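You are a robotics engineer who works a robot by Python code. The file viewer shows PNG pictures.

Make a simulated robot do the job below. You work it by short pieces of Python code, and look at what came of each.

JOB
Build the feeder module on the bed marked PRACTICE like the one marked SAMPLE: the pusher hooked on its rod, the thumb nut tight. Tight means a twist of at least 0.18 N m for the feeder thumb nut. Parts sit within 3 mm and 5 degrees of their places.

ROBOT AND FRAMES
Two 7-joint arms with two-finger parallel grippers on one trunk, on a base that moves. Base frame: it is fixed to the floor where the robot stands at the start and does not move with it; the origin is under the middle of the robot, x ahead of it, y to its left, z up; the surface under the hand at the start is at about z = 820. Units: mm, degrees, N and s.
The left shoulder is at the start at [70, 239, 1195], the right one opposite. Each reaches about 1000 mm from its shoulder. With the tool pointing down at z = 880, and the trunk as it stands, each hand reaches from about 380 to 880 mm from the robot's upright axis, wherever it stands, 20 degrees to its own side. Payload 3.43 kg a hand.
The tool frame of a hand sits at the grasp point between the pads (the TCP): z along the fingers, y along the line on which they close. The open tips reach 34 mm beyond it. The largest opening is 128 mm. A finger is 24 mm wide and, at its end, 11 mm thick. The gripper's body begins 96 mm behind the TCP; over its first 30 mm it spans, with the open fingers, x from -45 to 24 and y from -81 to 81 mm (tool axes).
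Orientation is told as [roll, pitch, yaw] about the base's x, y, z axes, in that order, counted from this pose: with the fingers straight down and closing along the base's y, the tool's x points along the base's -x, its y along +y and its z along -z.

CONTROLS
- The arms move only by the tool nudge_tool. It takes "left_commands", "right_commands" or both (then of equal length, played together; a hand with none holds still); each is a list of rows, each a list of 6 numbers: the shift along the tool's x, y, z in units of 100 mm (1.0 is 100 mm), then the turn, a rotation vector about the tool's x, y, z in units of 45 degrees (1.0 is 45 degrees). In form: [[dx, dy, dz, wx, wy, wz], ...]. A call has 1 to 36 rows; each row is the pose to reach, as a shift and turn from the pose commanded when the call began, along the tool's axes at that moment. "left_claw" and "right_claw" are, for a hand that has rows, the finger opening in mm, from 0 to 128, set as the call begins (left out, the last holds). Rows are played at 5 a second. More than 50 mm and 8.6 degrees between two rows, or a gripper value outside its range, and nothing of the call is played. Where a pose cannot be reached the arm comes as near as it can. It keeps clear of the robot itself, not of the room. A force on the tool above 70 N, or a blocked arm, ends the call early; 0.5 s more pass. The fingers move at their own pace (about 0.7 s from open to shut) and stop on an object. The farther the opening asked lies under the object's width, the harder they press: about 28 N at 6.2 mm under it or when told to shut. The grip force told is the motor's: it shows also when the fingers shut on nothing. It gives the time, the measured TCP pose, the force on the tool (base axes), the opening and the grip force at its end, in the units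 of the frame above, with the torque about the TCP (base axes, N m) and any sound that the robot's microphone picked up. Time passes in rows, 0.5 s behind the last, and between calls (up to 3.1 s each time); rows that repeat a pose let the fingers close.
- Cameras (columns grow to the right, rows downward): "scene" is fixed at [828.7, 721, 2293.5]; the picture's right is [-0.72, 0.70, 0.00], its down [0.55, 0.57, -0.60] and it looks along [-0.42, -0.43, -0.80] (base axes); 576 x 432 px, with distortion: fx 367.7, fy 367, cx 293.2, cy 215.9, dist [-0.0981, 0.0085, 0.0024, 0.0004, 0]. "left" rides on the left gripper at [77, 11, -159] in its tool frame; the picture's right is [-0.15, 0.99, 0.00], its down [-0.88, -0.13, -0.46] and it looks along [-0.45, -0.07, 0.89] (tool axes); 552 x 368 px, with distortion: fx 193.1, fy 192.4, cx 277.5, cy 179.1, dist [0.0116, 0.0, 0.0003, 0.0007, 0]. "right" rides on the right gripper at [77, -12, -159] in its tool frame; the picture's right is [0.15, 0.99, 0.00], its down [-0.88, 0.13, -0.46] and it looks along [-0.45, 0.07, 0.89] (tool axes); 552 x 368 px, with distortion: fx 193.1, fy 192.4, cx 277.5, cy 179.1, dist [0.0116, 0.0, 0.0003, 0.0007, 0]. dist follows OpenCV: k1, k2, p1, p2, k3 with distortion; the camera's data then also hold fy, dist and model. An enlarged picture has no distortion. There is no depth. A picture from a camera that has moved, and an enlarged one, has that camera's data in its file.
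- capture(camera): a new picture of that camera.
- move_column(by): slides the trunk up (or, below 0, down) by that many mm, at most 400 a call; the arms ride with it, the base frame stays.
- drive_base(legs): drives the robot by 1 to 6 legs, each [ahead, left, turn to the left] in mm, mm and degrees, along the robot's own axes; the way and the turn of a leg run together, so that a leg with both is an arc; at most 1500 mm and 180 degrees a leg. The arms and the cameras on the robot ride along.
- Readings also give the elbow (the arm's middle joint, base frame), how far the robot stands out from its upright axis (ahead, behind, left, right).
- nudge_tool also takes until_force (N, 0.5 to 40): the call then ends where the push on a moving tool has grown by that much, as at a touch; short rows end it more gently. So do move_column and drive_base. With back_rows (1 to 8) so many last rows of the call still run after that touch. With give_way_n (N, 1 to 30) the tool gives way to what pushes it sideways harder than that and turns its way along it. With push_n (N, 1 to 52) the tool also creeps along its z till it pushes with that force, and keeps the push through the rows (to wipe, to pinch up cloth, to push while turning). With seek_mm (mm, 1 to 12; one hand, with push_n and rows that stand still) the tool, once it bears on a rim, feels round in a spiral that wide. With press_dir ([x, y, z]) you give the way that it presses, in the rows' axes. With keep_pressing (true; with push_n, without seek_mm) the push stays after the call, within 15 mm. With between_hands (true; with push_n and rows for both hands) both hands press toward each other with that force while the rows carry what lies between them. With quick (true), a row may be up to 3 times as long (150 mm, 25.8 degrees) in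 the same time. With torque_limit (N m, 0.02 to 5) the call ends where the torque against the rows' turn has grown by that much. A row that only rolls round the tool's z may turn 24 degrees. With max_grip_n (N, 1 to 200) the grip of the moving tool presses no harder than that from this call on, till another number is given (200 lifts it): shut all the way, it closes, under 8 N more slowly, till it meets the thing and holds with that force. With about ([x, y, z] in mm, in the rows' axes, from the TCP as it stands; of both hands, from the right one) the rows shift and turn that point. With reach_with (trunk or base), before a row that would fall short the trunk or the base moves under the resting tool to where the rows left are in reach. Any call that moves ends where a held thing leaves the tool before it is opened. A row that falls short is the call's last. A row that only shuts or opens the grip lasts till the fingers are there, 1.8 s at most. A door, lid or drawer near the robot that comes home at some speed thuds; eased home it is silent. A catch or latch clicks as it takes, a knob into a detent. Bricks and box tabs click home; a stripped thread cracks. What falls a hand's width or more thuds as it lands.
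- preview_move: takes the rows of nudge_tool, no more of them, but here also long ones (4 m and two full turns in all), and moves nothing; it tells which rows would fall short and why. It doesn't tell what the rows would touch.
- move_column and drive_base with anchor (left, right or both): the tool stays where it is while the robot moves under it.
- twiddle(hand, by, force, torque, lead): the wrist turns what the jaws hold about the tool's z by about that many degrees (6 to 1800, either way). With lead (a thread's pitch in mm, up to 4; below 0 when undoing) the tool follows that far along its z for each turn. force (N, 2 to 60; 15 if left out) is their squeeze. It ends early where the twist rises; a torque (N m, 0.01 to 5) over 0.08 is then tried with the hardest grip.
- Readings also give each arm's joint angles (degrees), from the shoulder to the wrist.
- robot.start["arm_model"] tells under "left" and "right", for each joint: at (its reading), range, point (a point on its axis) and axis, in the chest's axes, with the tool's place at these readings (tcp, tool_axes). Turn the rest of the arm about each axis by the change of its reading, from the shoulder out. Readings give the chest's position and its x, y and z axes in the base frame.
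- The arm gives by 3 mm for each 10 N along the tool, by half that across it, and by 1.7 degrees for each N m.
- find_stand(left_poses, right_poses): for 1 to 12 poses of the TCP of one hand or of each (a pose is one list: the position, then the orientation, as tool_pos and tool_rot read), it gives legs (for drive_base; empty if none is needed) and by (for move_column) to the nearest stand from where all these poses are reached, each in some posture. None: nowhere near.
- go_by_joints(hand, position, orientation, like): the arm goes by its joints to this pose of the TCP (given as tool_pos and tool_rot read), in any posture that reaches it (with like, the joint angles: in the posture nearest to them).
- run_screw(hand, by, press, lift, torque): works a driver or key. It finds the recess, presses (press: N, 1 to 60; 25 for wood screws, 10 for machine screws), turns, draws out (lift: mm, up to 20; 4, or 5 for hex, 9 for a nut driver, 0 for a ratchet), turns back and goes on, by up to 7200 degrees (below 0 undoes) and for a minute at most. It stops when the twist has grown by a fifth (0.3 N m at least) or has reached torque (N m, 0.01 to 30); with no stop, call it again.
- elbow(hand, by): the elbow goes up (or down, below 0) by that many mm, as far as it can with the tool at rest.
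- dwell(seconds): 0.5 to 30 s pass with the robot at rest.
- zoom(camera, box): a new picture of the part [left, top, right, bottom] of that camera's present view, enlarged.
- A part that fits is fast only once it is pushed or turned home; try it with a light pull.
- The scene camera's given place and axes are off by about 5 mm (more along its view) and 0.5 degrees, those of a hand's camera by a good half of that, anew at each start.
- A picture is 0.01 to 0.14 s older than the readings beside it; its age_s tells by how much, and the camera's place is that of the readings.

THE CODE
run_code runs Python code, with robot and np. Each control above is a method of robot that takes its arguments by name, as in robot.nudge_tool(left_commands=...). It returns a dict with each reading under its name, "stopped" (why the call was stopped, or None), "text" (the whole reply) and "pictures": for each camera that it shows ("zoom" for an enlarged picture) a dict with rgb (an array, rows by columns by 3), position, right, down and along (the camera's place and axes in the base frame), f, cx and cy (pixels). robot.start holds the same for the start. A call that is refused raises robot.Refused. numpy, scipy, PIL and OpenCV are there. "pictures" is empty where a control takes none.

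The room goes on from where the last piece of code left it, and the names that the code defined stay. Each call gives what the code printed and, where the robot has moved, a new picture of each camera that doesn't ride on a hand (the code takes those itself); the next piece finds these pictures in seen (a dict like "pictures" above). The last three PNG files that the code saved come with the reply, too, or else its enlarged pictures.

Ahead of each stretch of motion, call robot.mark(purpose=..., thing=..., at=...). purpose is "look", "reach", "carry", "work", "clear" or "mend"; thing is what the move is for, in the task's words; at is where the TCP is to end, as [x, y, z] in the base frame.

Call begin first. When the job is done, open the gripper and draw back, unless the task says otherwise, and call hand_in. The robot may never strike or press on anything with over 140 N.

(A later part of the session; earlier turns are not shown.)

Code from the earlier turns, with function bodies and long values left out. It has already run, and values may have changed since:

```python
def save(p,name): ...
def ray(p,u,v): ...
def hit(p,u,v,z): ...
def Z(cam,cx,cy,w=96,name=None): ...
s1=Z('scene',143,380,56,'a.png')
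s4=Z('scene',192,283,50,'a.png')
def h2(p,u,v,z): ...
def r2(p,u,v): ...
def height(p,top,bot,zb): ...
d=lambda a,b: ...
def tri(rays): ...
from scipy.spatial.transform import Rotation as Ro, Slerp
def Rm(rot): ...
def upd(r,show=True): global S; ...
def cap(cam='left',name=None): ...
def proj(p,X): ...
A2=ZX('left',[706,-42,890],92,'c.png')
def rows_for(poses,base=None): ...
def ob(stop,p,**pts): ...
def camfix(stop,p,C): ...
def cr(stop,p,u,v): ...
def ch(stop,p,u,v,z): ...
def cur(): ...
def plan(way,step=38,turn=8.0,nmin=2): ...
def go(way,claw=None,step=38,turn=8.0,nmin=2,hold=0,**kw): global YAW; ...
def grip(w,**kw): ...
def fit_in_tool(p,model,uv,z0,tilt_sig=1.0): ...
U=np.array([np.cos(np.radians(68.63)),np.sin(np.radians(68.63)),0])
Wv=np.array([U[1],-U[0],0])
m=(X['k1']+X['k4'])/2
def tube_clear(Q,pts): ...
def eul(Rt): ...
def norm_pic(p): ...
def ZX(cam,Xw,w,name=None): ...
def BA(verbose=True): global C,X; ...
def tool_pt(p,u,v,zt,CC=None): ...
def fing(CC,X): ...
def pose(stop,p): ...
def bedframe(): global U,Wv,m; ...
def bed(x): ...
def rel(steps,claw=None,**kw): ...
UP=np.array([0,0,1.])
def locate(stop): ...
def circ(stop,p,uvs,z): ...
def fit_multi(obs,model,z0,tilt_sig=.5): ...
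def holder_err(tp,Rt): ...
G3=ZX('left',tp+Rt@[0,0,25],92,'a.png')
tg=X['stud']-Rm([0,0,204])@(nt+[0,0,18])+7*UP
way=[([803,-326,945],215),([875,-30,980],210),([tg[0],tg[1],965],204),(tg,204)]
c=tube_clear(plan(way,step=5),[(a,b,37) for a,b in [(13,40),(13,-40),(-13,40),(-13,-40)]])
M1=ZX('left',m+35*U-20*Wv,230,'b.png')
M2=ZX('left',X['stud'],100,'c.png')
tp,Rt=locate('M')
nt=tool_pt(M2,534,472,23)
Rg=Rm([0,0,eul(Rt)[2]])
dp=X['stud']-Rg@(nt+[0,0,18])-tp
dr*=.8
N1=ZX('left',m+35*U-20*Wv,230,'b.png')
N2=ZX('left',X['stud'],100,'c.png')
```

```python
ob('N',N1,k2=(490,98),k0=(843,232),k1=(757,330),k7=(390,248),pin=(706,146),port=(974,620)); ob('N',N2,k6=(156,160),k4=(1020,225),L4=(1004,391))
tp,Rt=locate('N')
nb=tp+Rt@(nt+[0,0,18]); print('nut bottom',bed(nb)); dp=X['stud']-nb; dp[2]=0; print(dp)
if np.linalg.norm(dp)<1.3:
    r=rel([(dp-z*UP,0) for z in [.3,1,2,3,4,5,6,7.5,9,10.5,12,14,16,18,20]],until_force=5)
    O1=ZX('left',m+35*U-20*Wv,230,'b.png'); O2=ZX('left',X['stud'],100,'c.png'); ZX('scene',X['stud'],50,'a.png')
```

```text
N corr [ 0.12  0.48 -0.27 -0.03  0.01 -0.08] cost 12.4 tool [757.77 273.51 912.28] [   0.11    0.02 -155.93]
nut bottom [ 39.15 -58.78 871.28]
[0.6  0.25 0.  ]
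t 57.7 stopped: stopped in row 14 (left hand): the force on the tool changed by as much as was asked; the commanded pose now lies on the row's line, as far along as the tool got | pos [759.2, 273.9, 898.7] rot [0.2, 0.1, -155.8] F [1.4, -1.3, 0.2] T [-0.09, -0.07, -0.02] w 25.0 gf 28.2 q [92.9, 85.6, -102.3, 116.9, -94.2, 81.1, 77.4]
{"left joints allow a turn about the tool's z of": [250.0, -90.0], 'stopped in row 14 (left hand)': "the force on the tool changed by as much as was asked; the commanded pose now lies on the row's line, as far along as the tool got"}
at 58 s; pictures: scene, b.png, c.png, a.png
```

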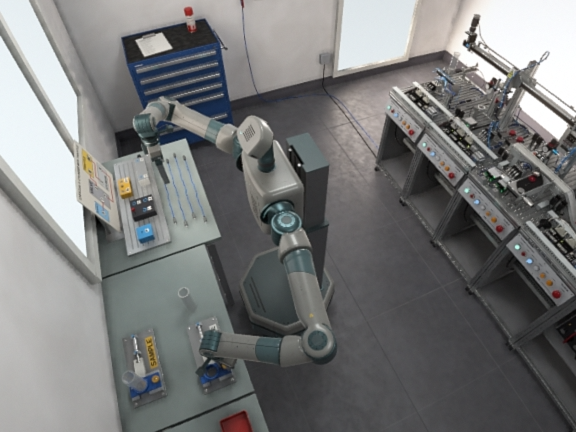

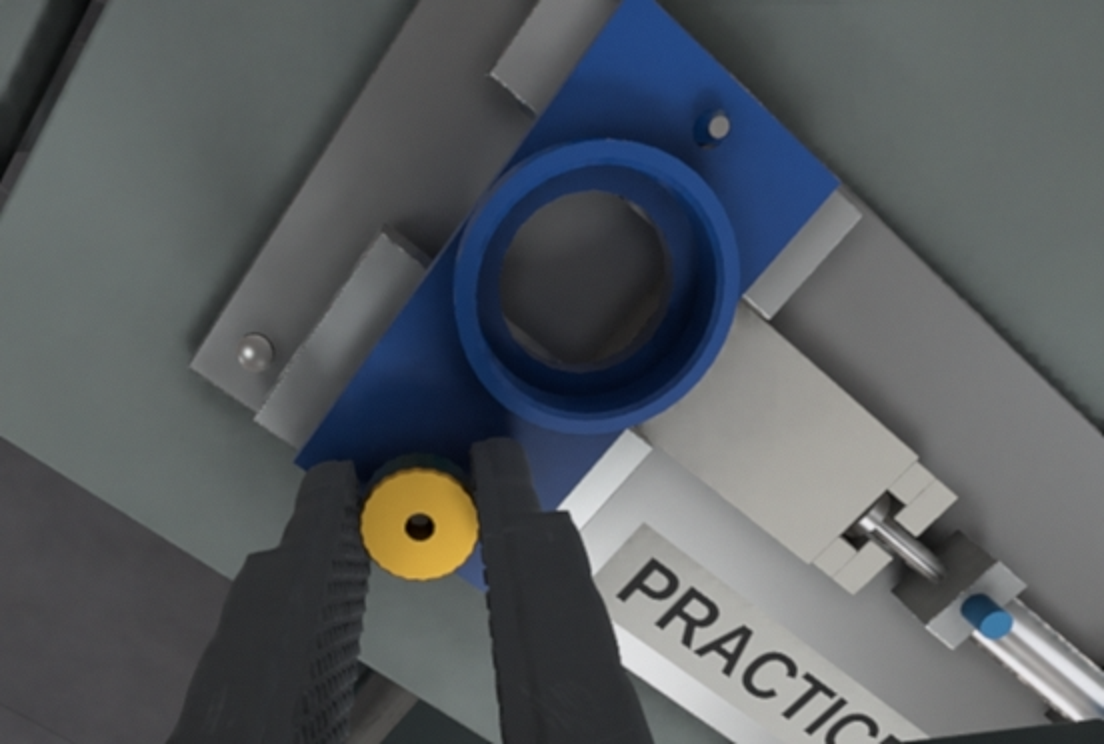

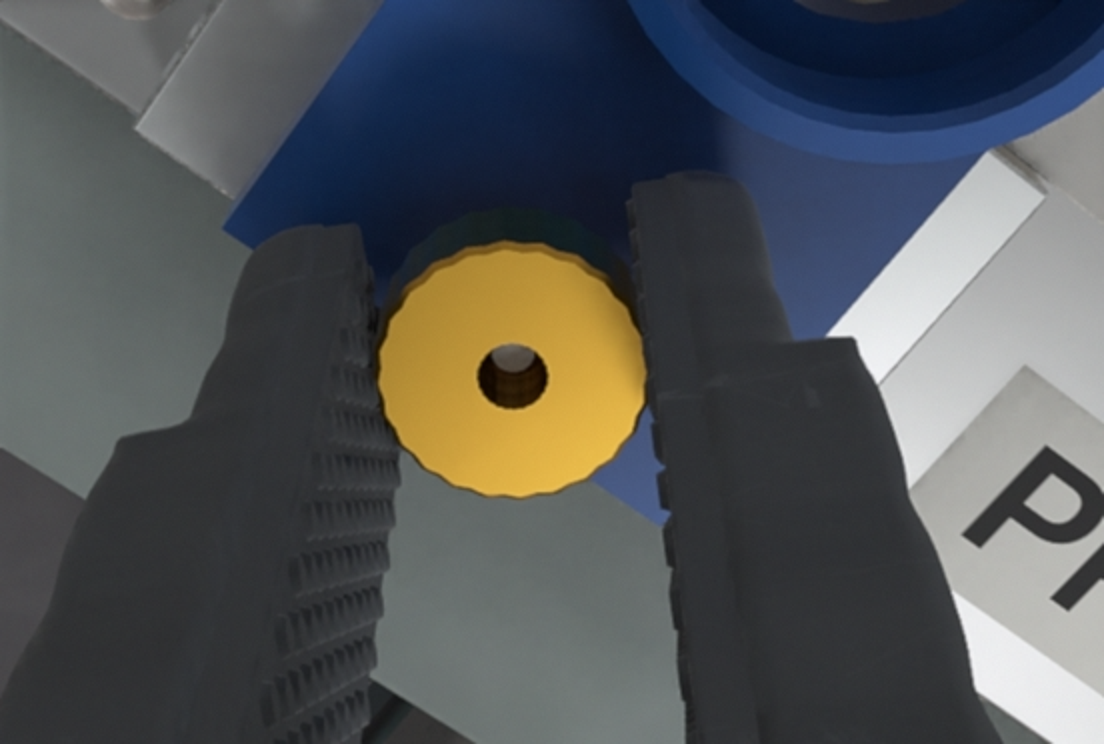

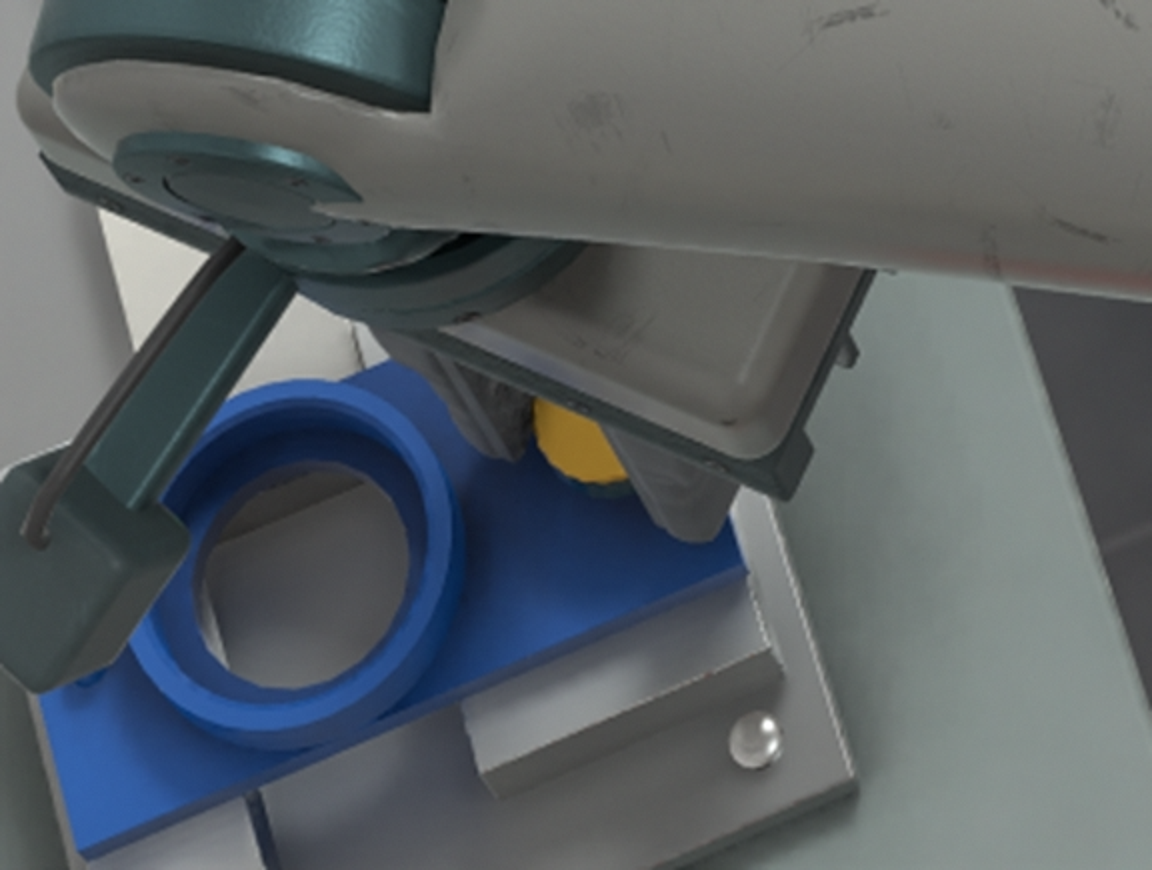

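```python
robot.mark(purpose='work',thing='thumb nut',at=[758,274,895])
r=upd(robot.twiddle(hand='left',by=90,lead=1.0,torque=0.25)); print(r['text'][:600])
P1=ZX('left',m+35*U-20*Wv,230,'b.png'); P2=ZX('left',X['stud'],100,'c.png')
```

```text
t 64.3 stopped: None | pos [758.7, 273.6, 898.3] rot [0.1, 0.0, 114.2] F [-0.5, 0.4, 0.3] T [0.01, 0.01, 0.0] w 40.2 gf 0.0 q [75.0, 85.5, -83.1, 116.9, -94.8, 83.2, -12.6]
{'left_mean force': [0.31, -0.05, 0.08], 'right_mean force': [-0.02, 0.01, 0.1], 'fingers rolled': 90.0, 'strokes': 2}
t: 64.3
left_tool_pos: [758.7, 273.6, 898.3]
left_tool_rot: [0.1, 0.0, 114.2]
left_force: [-0.5, 0.4, 0.3]
left_mean force: [0.31, -0.05, 0.08]
left_ft_torque: [0.01, 0.01, 0.0]
left_grip_width: 40.2
left_gripper_force: 0.0
left_joint angles: [75.0, 85.5, -83.1, 116.9, -94.8, 83.2, -12.6]
left_elbow: [529.2, 520.9, 1177.4]
right_tool_pos: [462.0, -469.9, 1178.4]
right_tool_rot: [0.0, 0.0, -21.7]
right_force: [0.2, -0.2, 0.1]
right_mean force: [-0.02, 0.01, 0.1]
right_ft_torque: [-0.01, 0.0, 0.03]
right_grip_width: 128.0
right_gripper_force: 0.0
right_joint angles: [100.8, 53.6, -62.8, 122.9, -
at 64 s; pictures: scene, b.png, c.png
```

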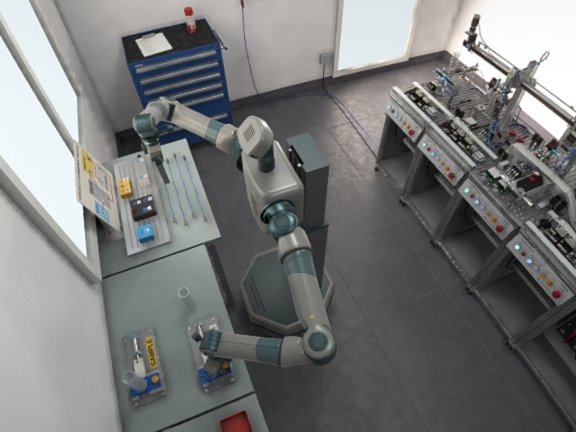

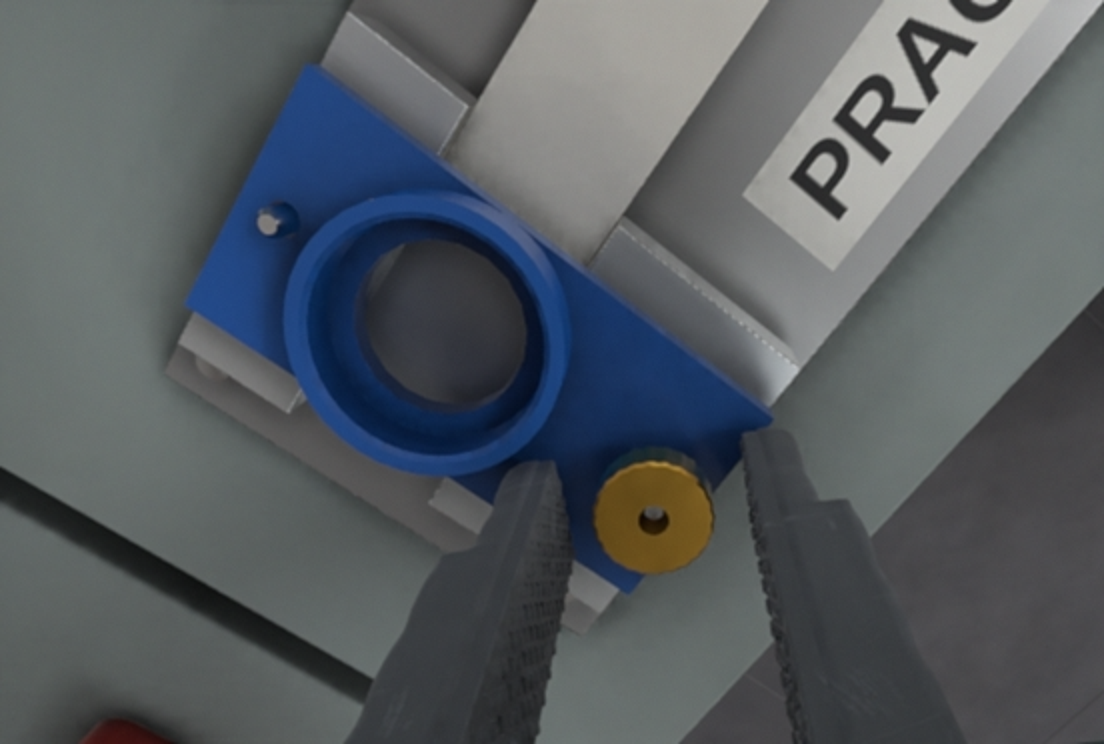

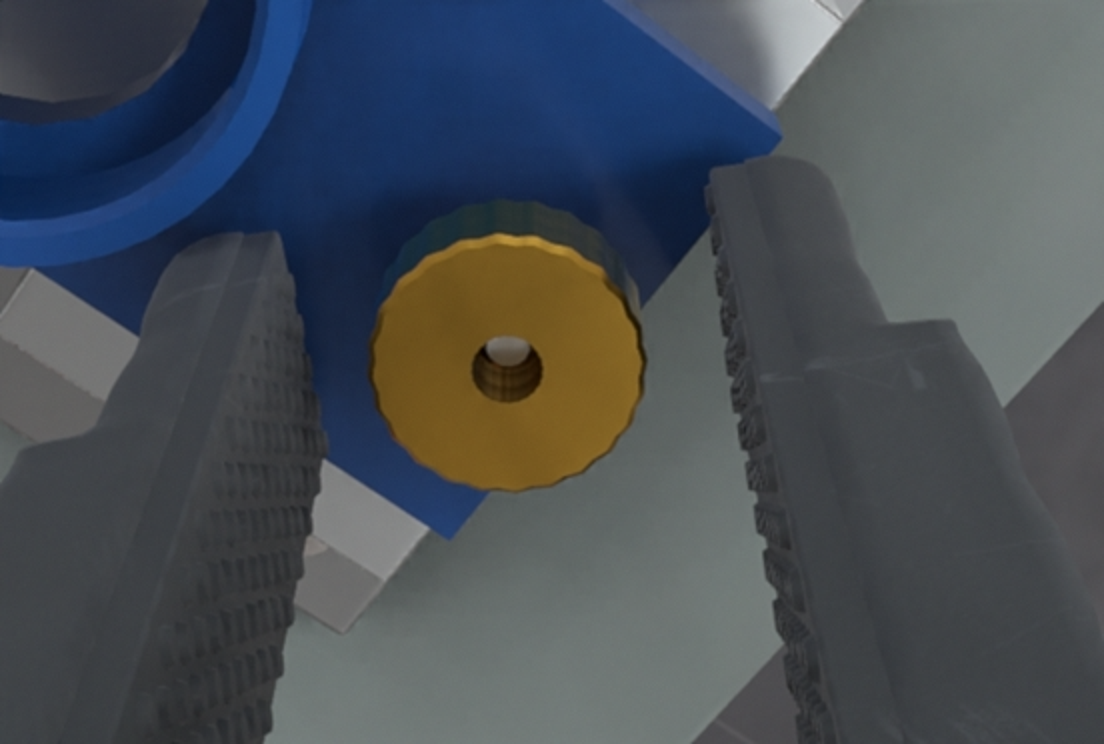

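```python
ob('P',P1,k0=(347,14),k1=(467,107),k2=(290,413),k3=(178,343),k4=(618,226),k5=(799,368),L4=(743,196),L3=(834,271),pin=(267,224))
tp,Rt=locate('P'); print(bed(tp))
dp=X['stud']-tp; dp[2]=0; print(dp)
r=rel([(dp*s,90*s) for s in (.25,.5,.75,1)])
r=upd(robot.twiddle(hand='left',by=180,lead=1.0,torque=0.25))
Q2=ZX('left',X['stud'],100,'c.png')
```

```text
P corr [-0.78  0.92 -0.15  0.04 -0.02 -0.17] cost 17.4 tool [757.32 273.45 897.52] [  0.05  -0.   114.02]
[ 39.52 -58.29 897.52]
[0.02 0.08 0.  ]
t 65.8 stopped: None | pos [758.8, 274.1, 898.5] rot [-0.1, 0.0, -155.5] F [-0.5, 0.1, -0.3] T [-0.02, -0.02, -0.02] w 40.2 gf 0.1 q [70.9, 85.5, -78.8, 116.9, -95.0, 83.7, 77.6]
{"left joints allow a turn about the tool's z of": [250.0, -90.0]}
t 72.8 stopped: None | pos [757.4, 271.8, 897.5] rot [-0.1, 0.1, 24.1] F [0.6, -0.1, 0.6] T [0.02, 0.02, -0.02] w 39.5 gf 0.1 q [53.7, 84.9, -60.2, 116.8, -95.6, 85.5, -102.9]
{'left_mean force': [0.11, 0.21, 0.22], 'right_mean force': [-0.12, -0.2, -0.09], 'fingers rolled': 180.0, 'strokes': 2}
at 73 s; pictures: scene, c.png
```

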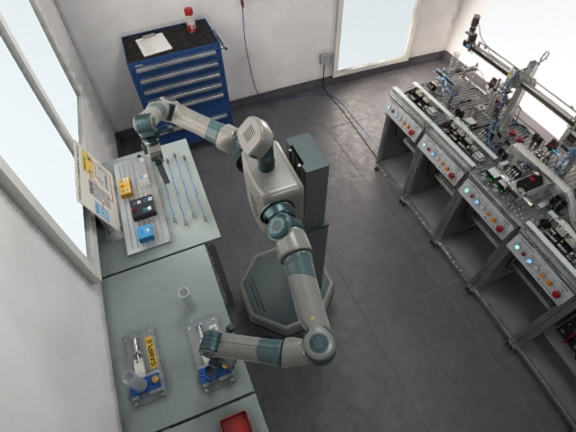

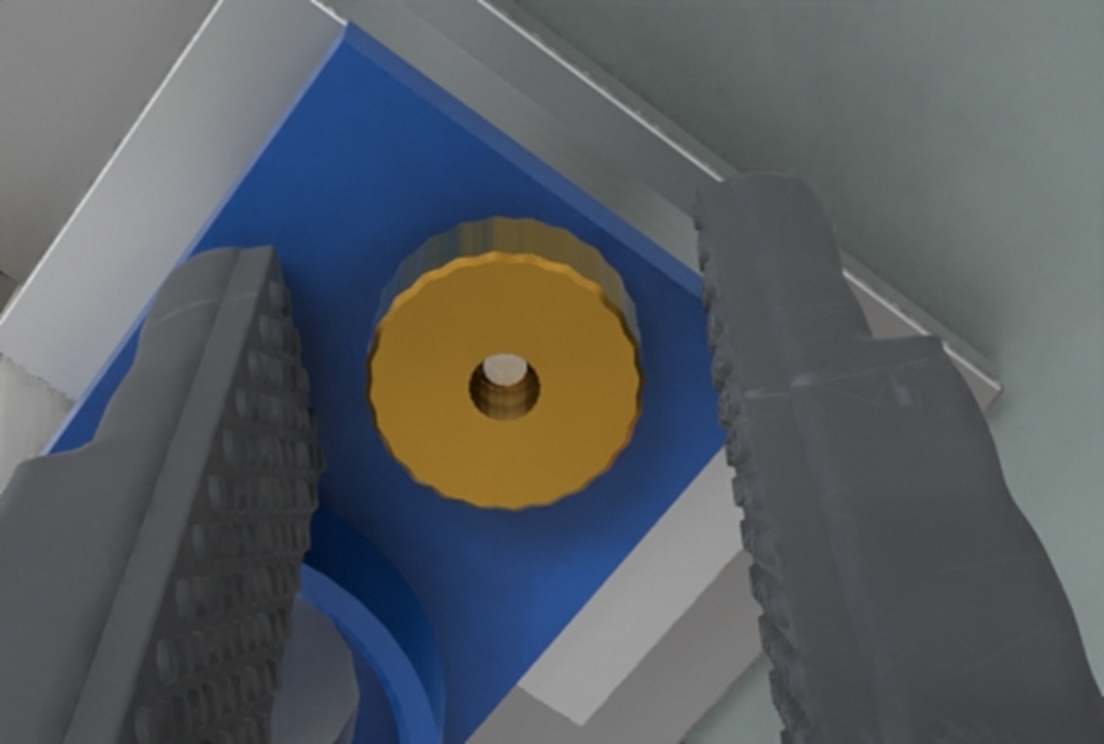

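```python
print('nut in tool',tool_pt(Q2,505,387,23))
def roll(deg,lead=0.,pre=0,step=23.,**kw):
    n=int(np.ceil(abs(deg)/step))+1; w=np.r_[.5,np.ones(n-2),.5]; a=np.cumsum(w)/w.sum()*deg
    rows=[[0.]*6]*pre+[[0,0,float(x/360*lead/100),0,0,float(x/45)] for x in a]
    pv=robot.preview_move(left_commands=rows)['text']
    if 'every row' not in pv: print(pv); raise RuntimeError('short')
    return upd(robot.nudge_tool(left_commands=rows,**kw))
r=roll(-258,pre=2,left_claw=30.5,torque_limit=0.15)
if not r['stopped']:
    R1=ZX('left',X['stud'],100,'a.png')
    r=grip(0,max_grip_n=12)
    r=roll(305,lead=1.0,torque_limit=0.1)
R2=ZX('left',X['stud'],100,'b.png')
```

```text
nut in tool [-0.88 -0.05 23.  ]
t 76.7 stopped: None | pos [757.8, 272.4, 899.2] rot [0.0, 0.0, -77.6] F [0.6, -0.3, -0.1] T [0.02, -0.02, -0.01] w 30.1 gf 0.1 q [46.2, 84.4, -51.8, 117.0, -96.1, 86.7, 155.5]
{"left joints allow a turn about the tool's z of": [320.0, -10.0]}
t 77.5 stopped: None | pos [757.9, 272.5, 899.1] rot [-0.1, -0.1, -77.9] F [0.2, -2.2, 0.6] T [0.0, -0.06, -0.01] w 24.4 gf 10.8 q [46.1, 84.4, -51.8, 116.8, -96.0, 86.6, 155.0]
{'left_mean force': [0.21, -0.65, 0.26], 'right_mean force': [0.04, 0.07, 0.02], "left joints allow a turn about the tool's z of": [320.0, -10.0]}
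t 81.1 stopped: None | pos [757.3, 274.2, 897.7] rot [-0.2, -0.1, -22.8] F [0.9, -0.1, -0.2] T [-0.02, -0.02, 0.04] w 23.6 gf 11.0 q [46.9, 84.7, -53.1, 117.0, -96.1, 86.0, -149.8]
{"left joints allow a turn about the tool's z of": [20.0, -320.0]}
at 81 s; pictures: scene, a.png, b.png
```

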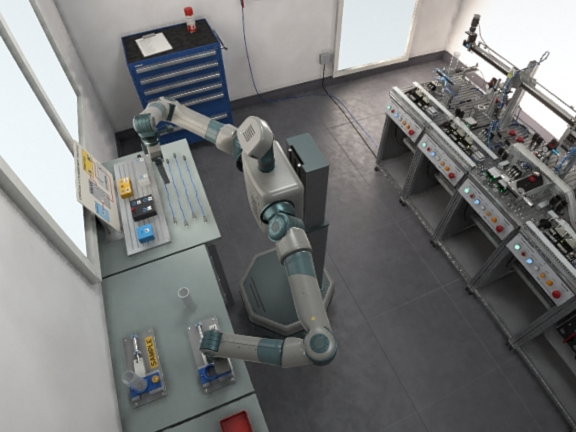

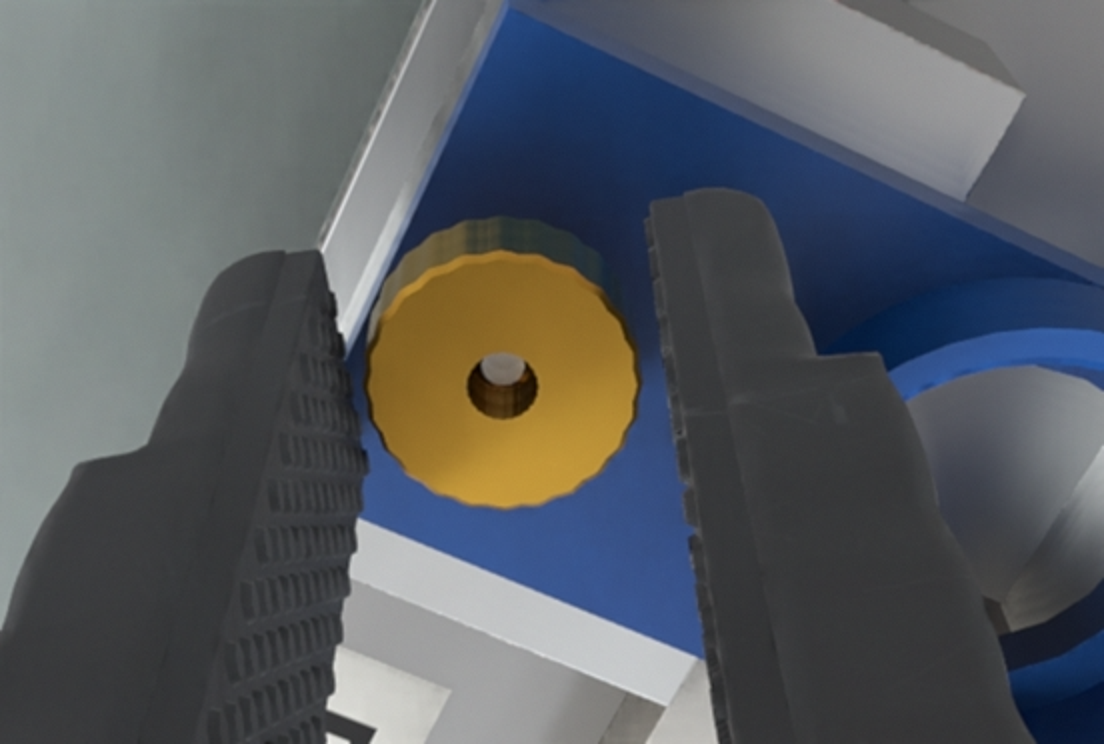

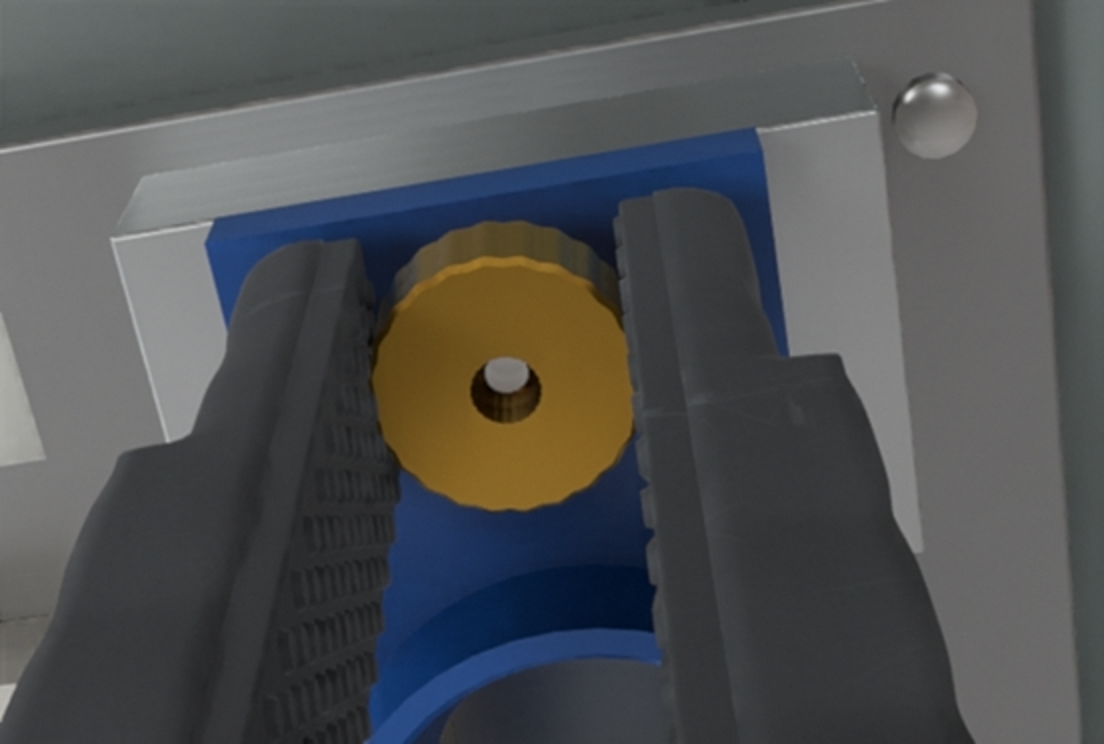

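```python
for i in range(3):
    r=grip(30.5)
    r=roll(-305,torque_limit=0.15)
    if r['stopped']: break
    r=grip(0,max_grip_n=12)
    r=roll(305,lead=1.0,torque_limit=0.1)
    R2=ZX('left',X['stud'],100,'abc'[i]+'.png')
    if r['stopped'] or abs(r['left_ft_torque'][2])>0.1: break
```

```text
t 81.9 stopped: None | pos [757.1, 274.1, 897.3] rot [-0.2, -0.1, -22.8] F [0.0, -0.2, 0.9] T [0.06, 0.03, -0.02] w 30.8 gf 0.0 q [46.9, 84.6, -53.1, 117.0, -96.1, 86.1, -149.9]
{'left_mean force': [0.24, -0.07, 0.09], 'right_mean force': [0.29, -0.25, -0.09], "left joints allow a turn about the tool's z of": [20.0, -320.0]}
t 85.4 stopped: None | pos [757.5, 273.8, 897.6] rot [0.1, 0.0, -77.8] F [0.0, -0.4, 0.0] T [-0.01, 0.01, 0.01] w 30.8 gf 0.0 q [44.4, 84.3, -50.1, 117.0, -96.4, 86.7, 155.2]
{"left joints allow a turn about the tool's z of": [320.0, -10.0]}
t 86.2 stopped: None | pos [757.7, 273.9, 897.5] rot [0.0, -0.1, -77.8] F [1.9, 0.2, 0.7] T [-0.02, -0.01, 0.0] w 25.0 gf 11.4 q [44.3, 84.3, -50.1, 117.0, -96.3, 86.6, 155.2]
{'left_mean force': [0.41, -0.16, 0.3], 'right_mean force': [-0.36, 0.06, -0.31], "left joints allow a turn about the tool's z of": [320.0, -10.0]}
t 89.8 stopped: None | pos [757.2, 273.0, 897.3] rot [-0.1, -0.1, -22.7] F [1.6, -0.4, 0.3] T [-0.02, -0.07, 0.02] w 25.0 gf 10.6 q [45.9, 84.4, -52.0, 116.8, -96.2, 86.3, -149.9]
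{"left joints allow a turn about the tool's z of": [20.0, -320.0]}
t 91.0 stopped: None | pos [757.0, 272.7, 896.8] rot [0.3, 0.0, -22.9] F [0.2, -0.1, 0.4] T [0.0, 0.02, -0.02] w 30.4 gf 0.1 q [45.9, 84.2, -52.0, 117.0, -96.7, 86.6, -149.5]
{'left_mean force': [0.24, -0.04, 0.03], 'right_mean force': [-0.09, -0.02, -0.01], "left joints allow a turn about the tool's z of": [20.0, -320.0]}
t 94.6 stopped: None | pos [758.4, 272.7, 896.4] rot [0.0, -0.2, -78.0] F [0.0, -0.3, -0.3] T [0.01, 0.0, -0.02] w 30.4 gf 0.1 q [43.3, 84.3, -49.0, 116.8, -96.2, 86.6, 154.8]
{"left joints allow a turn about the tool's z of": [320.0, -10.0]}
t 95.5 stopped: None | pos [758.0, 272.8, 896.3] rot [0.0, -0.1, -78.0] F [0.6, -1.7, 0.1] T [0.02, 0.0, 0.02] w 25.6 gf 10.8 q [43.2, 84.3, -49.1, 116.9, -96.3, 86.6, 154.9]
{'left_mean force': [-0.28, -0.13, 0.01], 'right_mean force': [-0.17, 0.23, 0.16], "left joints allow a turn about the tool's z of": [320.0, -10.0]}
t 99.1 stopped: None | pos [757.2, 272.1, 895.6] rot [-0.1, -0.2, -23.0] F [-2.2, -1.1, 2.8] T [0.03, 0.0, 0.0] w 25.6 gf 10.9 q [44.9, 84.5, -51.2, 116.7, -96.2, 86.0, -150.4]
{"left joints allow a turn about the tool's z of": [20.0, -320.0]}
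t 100.2 stopped: None | pos [757.9, 272.8, 895.1] rot [0.0, -0.1, -23.0] F [0.5, -0.4, 1.0] T [0.0, -0.01, 0.01] w 29.7 gf 0.0 q [45.0, 84.3, -51.2, 116.9, -96.5, 86.3, -150.0]
{'left_mean force': [-0.07, -0.22, 0.49], 'right_mean force': [-0.01, 0.06, 0.24], "left joints allow a turn about the tool's z of": [20.0, -320.0]}
t 103.8 stopped: None | pos [758.6, 273.6, 895.2] rot [-0.1, -0.2, -77.9] F [-0.3, 0.1, 0.7] T [0.01, -0.01, 0.0] w 29.7 gf 0.1 q [42.1, 84.3, -48.1, 116.7, -96.4, 86.4, 154.6]
{"left joints allow a turn about the tool's z of": [320.0, -10.0]}
t 104.6 stopped: None | pos [758.4, 273.3, 895.1] rot [0.1, 0.1, -77.9] F [-1.5, 1.3, 0.2] T [-0.02, 0.03, 0.01] w 25.1 gf 10.8 q [42.2, 84.1, -48.1, 116.8, -96.7, 86.8, 154.9]
{'left_mean force': [-0.89, 0.26, 0.38], 'right_mean force': [0.19, -0.07, -0.1], "left joints allow a turn about the tool's z of": [320.0, -10.0]}
t 108.2 stopped: stopped in row 15 (left hand): the torque grew by the amount asked; the commanded pose is now the measured one | pos [757.9, 273.2, 894.7] rot [-0.1, -0.1, -9.8] F [0.5, 1.8, 0.9] T [0.05, -0.05, -0.16] w 23.9 gf 10.7 q [43.2, 84.3, -49.4, 116.9, -96.6, 86.2, -136.9]
{"left joints allow a turn about the tool's z of": [30.0, -300.0], 'stopped in row 15 (left hand)': 'the torque grew by the amount asked; the commanded pose is now the measured one'}
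at 108 s; pictures: scene, a.png, b.png, c.png
```

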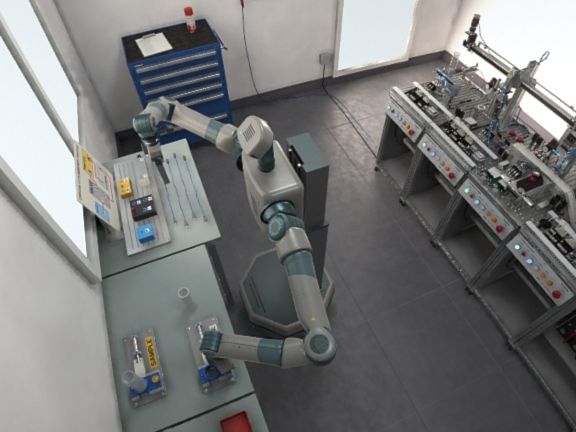

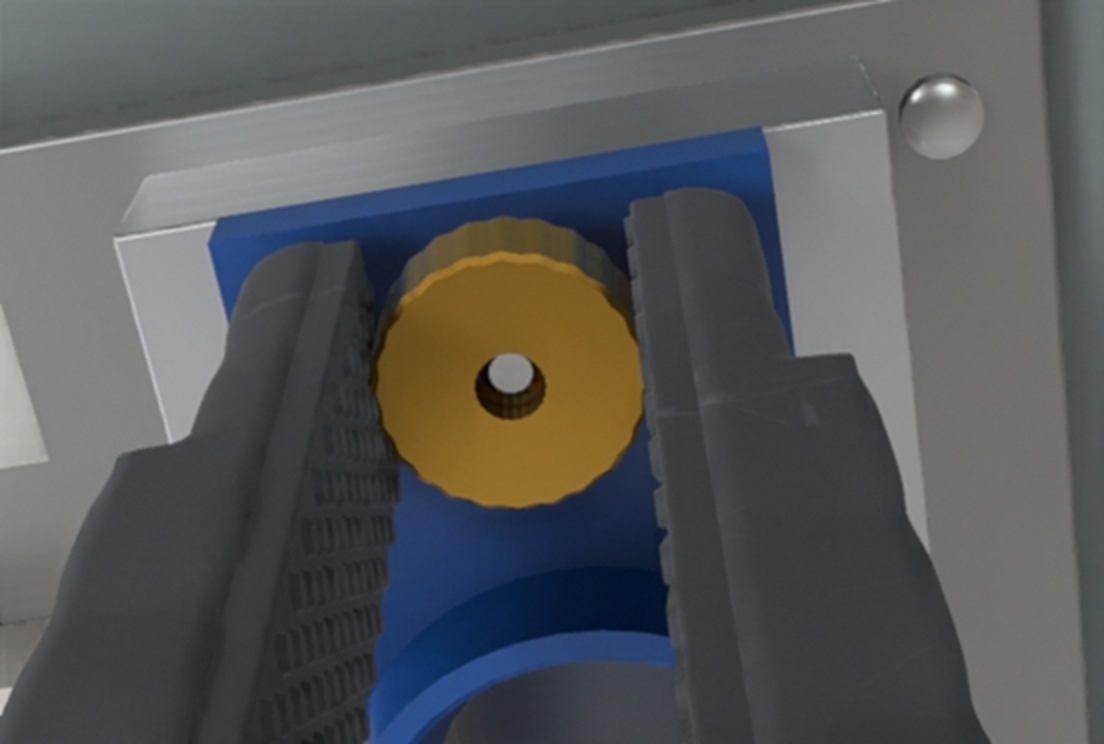

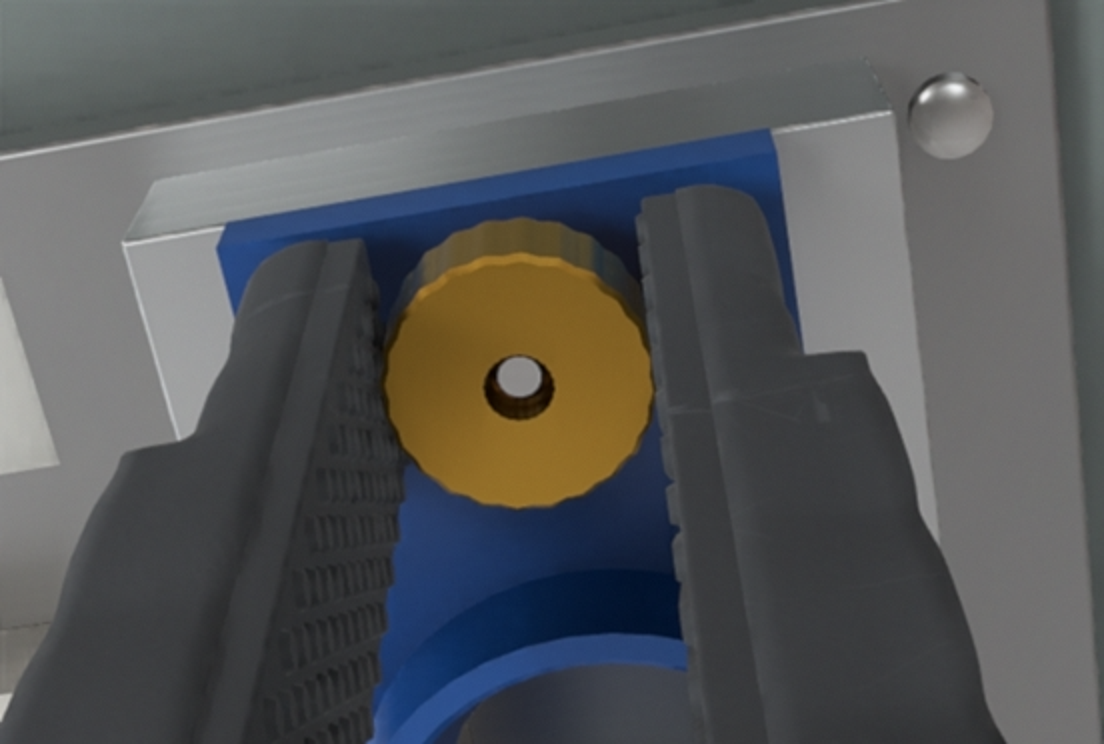

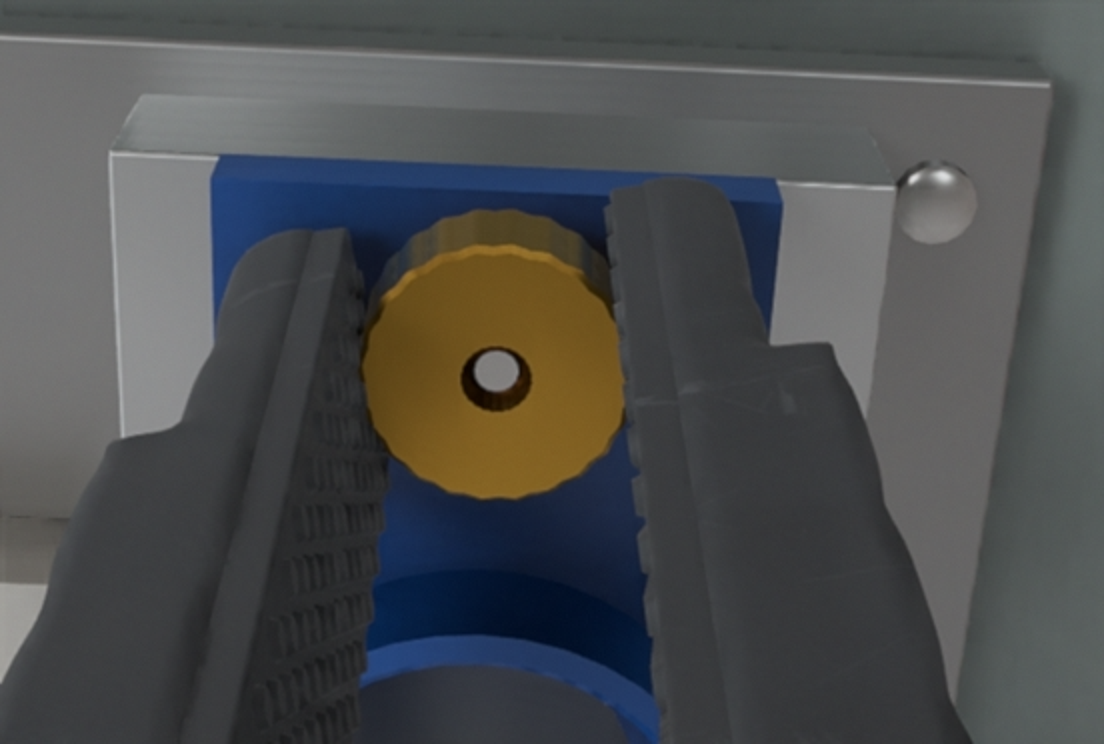

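```python
rows=[[0.]*6]*2+[[0,0,0,0,0,a/45] for a in (1.5,3,4.5,6,7.5,9,10.5,12)]
r=upd(robot.nudge_tool(left_commands=rows,left_claw=0,max_grip_n=200,torque_limit=0.5))
print([l for l in r['text'].split('\n') if 'sound' in l or 'heard' in l])
R2=ZX('left',X['stud'],100,'a.png')
```

```text
t 111.8 stopped: None | pos [757.9, 273.3, 894.7] rot [-0.2, 0.2, -19.9] F [-1.2, 0.6, 1.0] T [0.04, -0.05, 0.27] w 23.1 gf 26.9 q [43.1, 84.1, -49.3, 116.7, -96.5, 86.4, -147.1]
{"left joints allow a turn about the tool's z of": [20.0, -320.0]}
[]
at 112 s; pictures: scene, a.png
```

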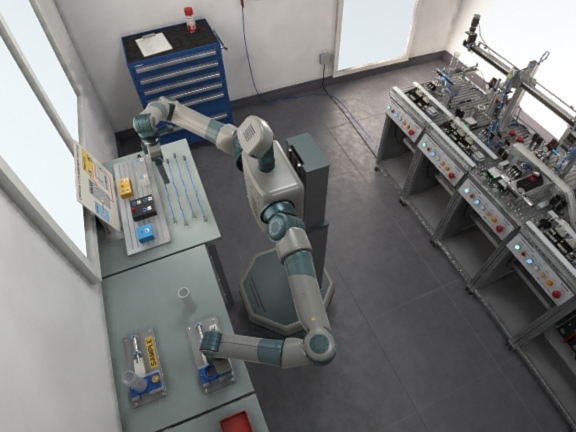

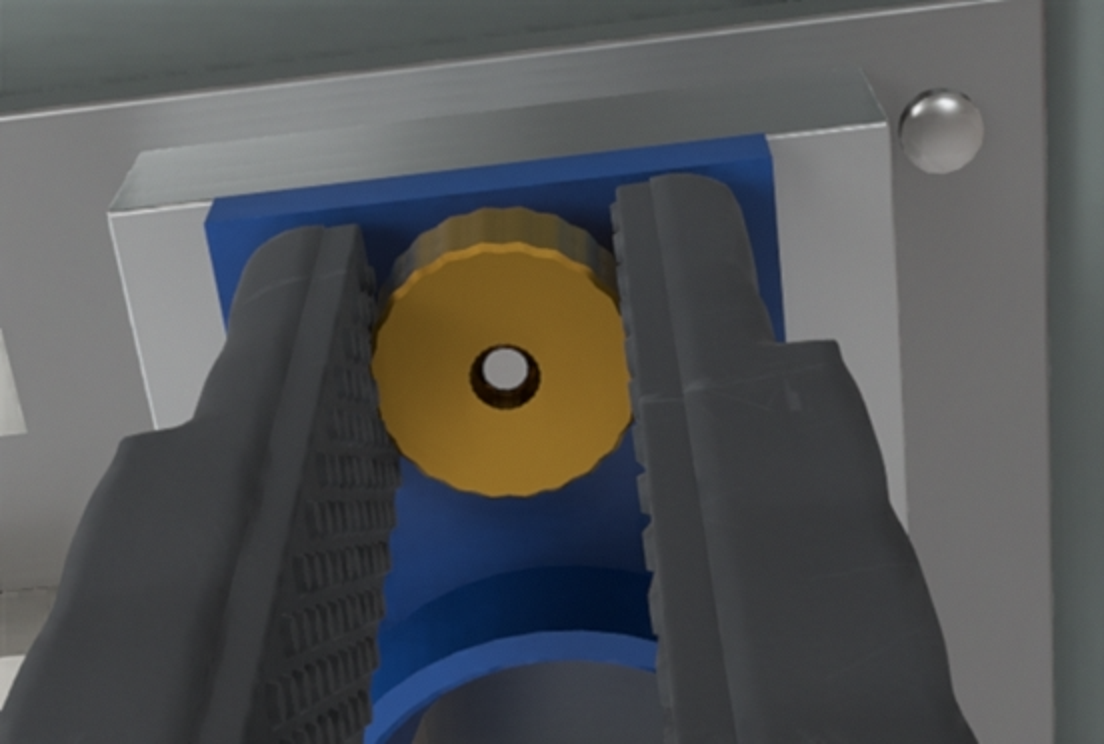

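```python
r=upd(robot.nudge_tool(left_commands=[[0,0,0,0,0,a/45] for a in (1.5,3)]))
R3=ZX('left',X['stud'],100,'a.png'); cap('left','b.png')
tt,e=tri([cr('scene',s4,382,647),cr('A',A2,631,457)]); print('tube top',tt,e)
print(circ('A',A2,[(443,480),(816,430),(650,266),(610,642)],tt[2]),circ('A',A2,[(311,300),(455,148),(575,275),(430,422)],817))
print('sample tube top',circ('scene',s1,[(165,412),(431,345),(325,243),(275,514)],853.7+tt[2]-817), 'sample ring', np.array([982.2,132.1,0])+58.3*Wv)
```

```text
t 112.9 stopped: None | pos [757.8, 273.4, 894.7] rot [-0.2, -0.1, -22.9] F [1.2, -0.8, -0.5] T [0.08, 0.03, 0.33] w 23.2 gf 27.0 q [42.9, 84.4, -49.3, 116.9, -96.5, 86.0, -150.2]
{"left joints allow a turn about the tool's z of": [20.0, -320.0]}
tube top [707.02 -40.57 951.14] [0.35, 0.35]
[707.   -40.83  23.19] [706.58 -40.73  23.18]
sample tube top [1036.18  110.33   23.11] sample ring [1036.49  110.86    0.  ]
at 113 s; pictures: scene, a.png, b.png
```

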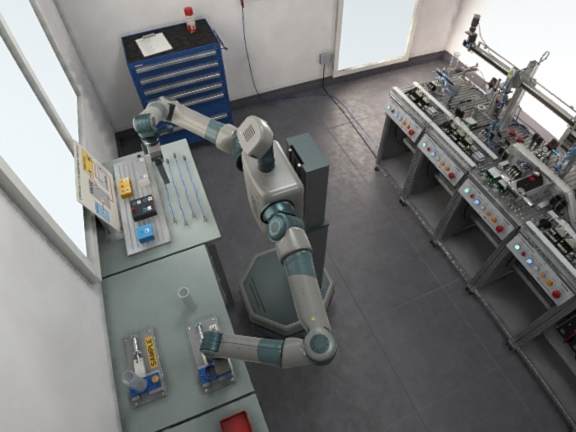

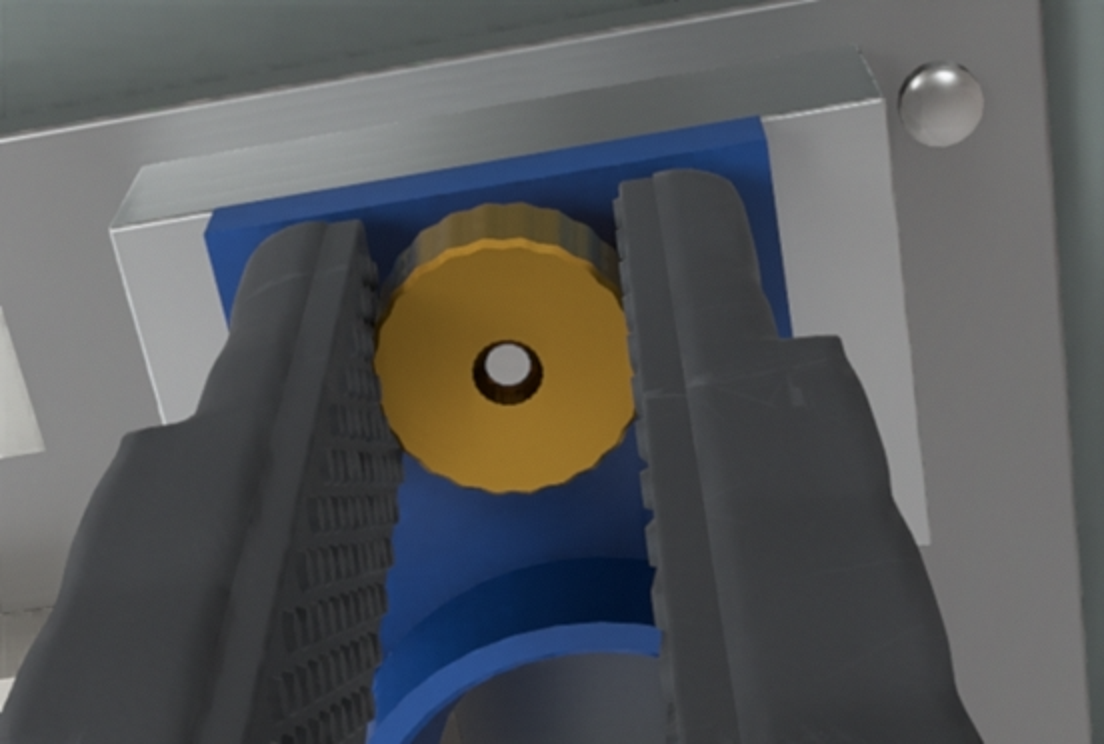

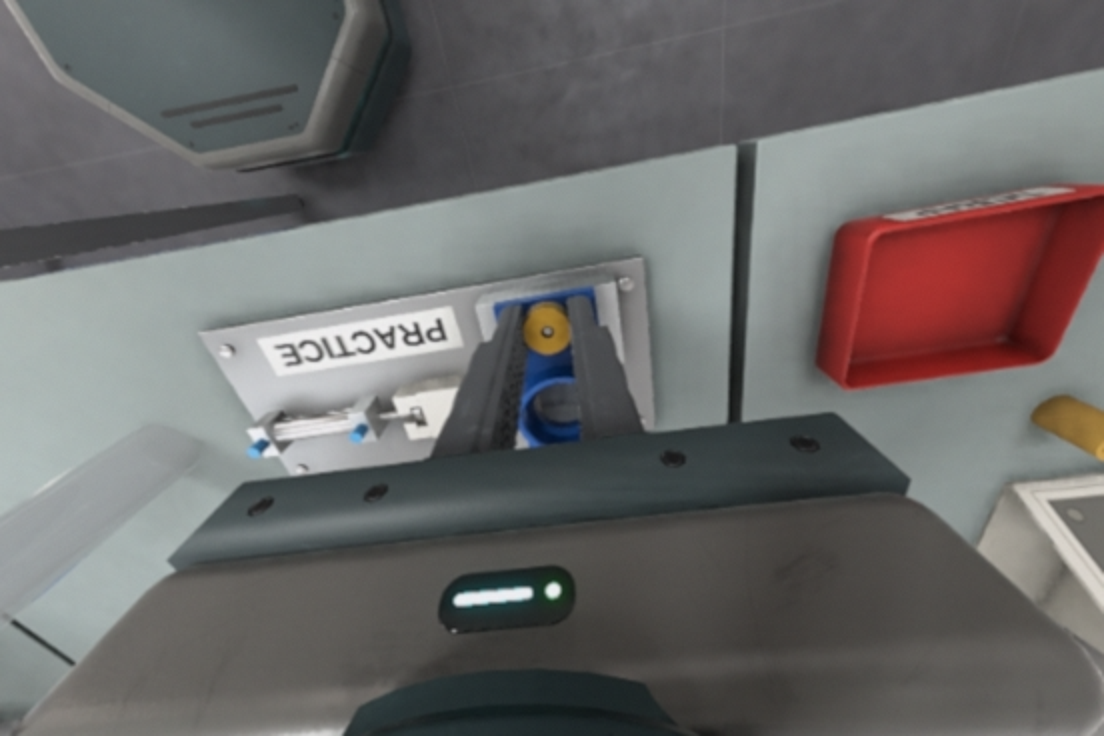

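```python
robot.mark(purpose='clear',thing='thumb nut',at=[758,273,980])
r=grip(74)
YAW=-22.9
robot.mark(purpose='reach',thing='clear magazine tube',at=[707,-41,932])
way=[([758,273,985],-22),([707,-40.7,1050],0),([707,-40.7,990],0),([707,-40.7,945],0)]
Q=plan(way,step=32); print(Q[:,:3].round())
r=go(way,step=32,hold=1)
cap('left','a.png'); T1=ZX('left',[707,-40.7,905],180,'b.png'); ZX('scene',[790,240,850],60,'c.png')
```

```text
t 113.7 stopped: None | pos [757.6, 273.3, 894.3] rot [-0.3, 0.0, -23.6] F [-0.2, -0.7, 0.3] T [0.01, 0.01, -0.03] w 74.4 gf 0.1 q [42.9, 84.3, -49.3, 116.8, -96.4, 86.0, -151.0]
{'left_mean force': [0.68, -0.16, 0.49], 'right_mean force': [0.3, 0.02, -0.45], "left joints allow a turn about the tool's z of": [20.0, -320.0]}
[[ 758.  273.  906.]
 [ 757.  266.  930.]
 [ 754.  250.  955.]
 [ 751.  228.  975.]
 [ 746.  202.  990.]
 [ 742.  174. 1002.]
 [ 737.  146. 1010.]
 [ 733.  117. 1017.]
 [ 728.   87. 1023.]
 [ 723.   58. 1028.]
 [ 718.   28. 1032.]
 [ 713.   -1. 1034.]
 [ 709.  -31. 1031.]
 [ 707.  -41. 1006.]
 [ 707.  -41.  975.]
 [ 707.  -41.  955.]
 [ 707.  -41.  945.]]
t 118.4 stopped: None | pos [705.8, -40.0, 945.6] rot [0.1, -0.4, 0.1] F [1.0, 0.4, 0.0] T [0.0, 0.03, -0.01] w 74.4 gf 0.0 q [81.1, 45.6, -80.0, 122.5, -93.9, 96.5, -82.2]
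{"left joints allow a turn about the tool's z of": [90.0, -250.0]}
at 118 s; pictures: scene, a.png, b.png, c.png
```

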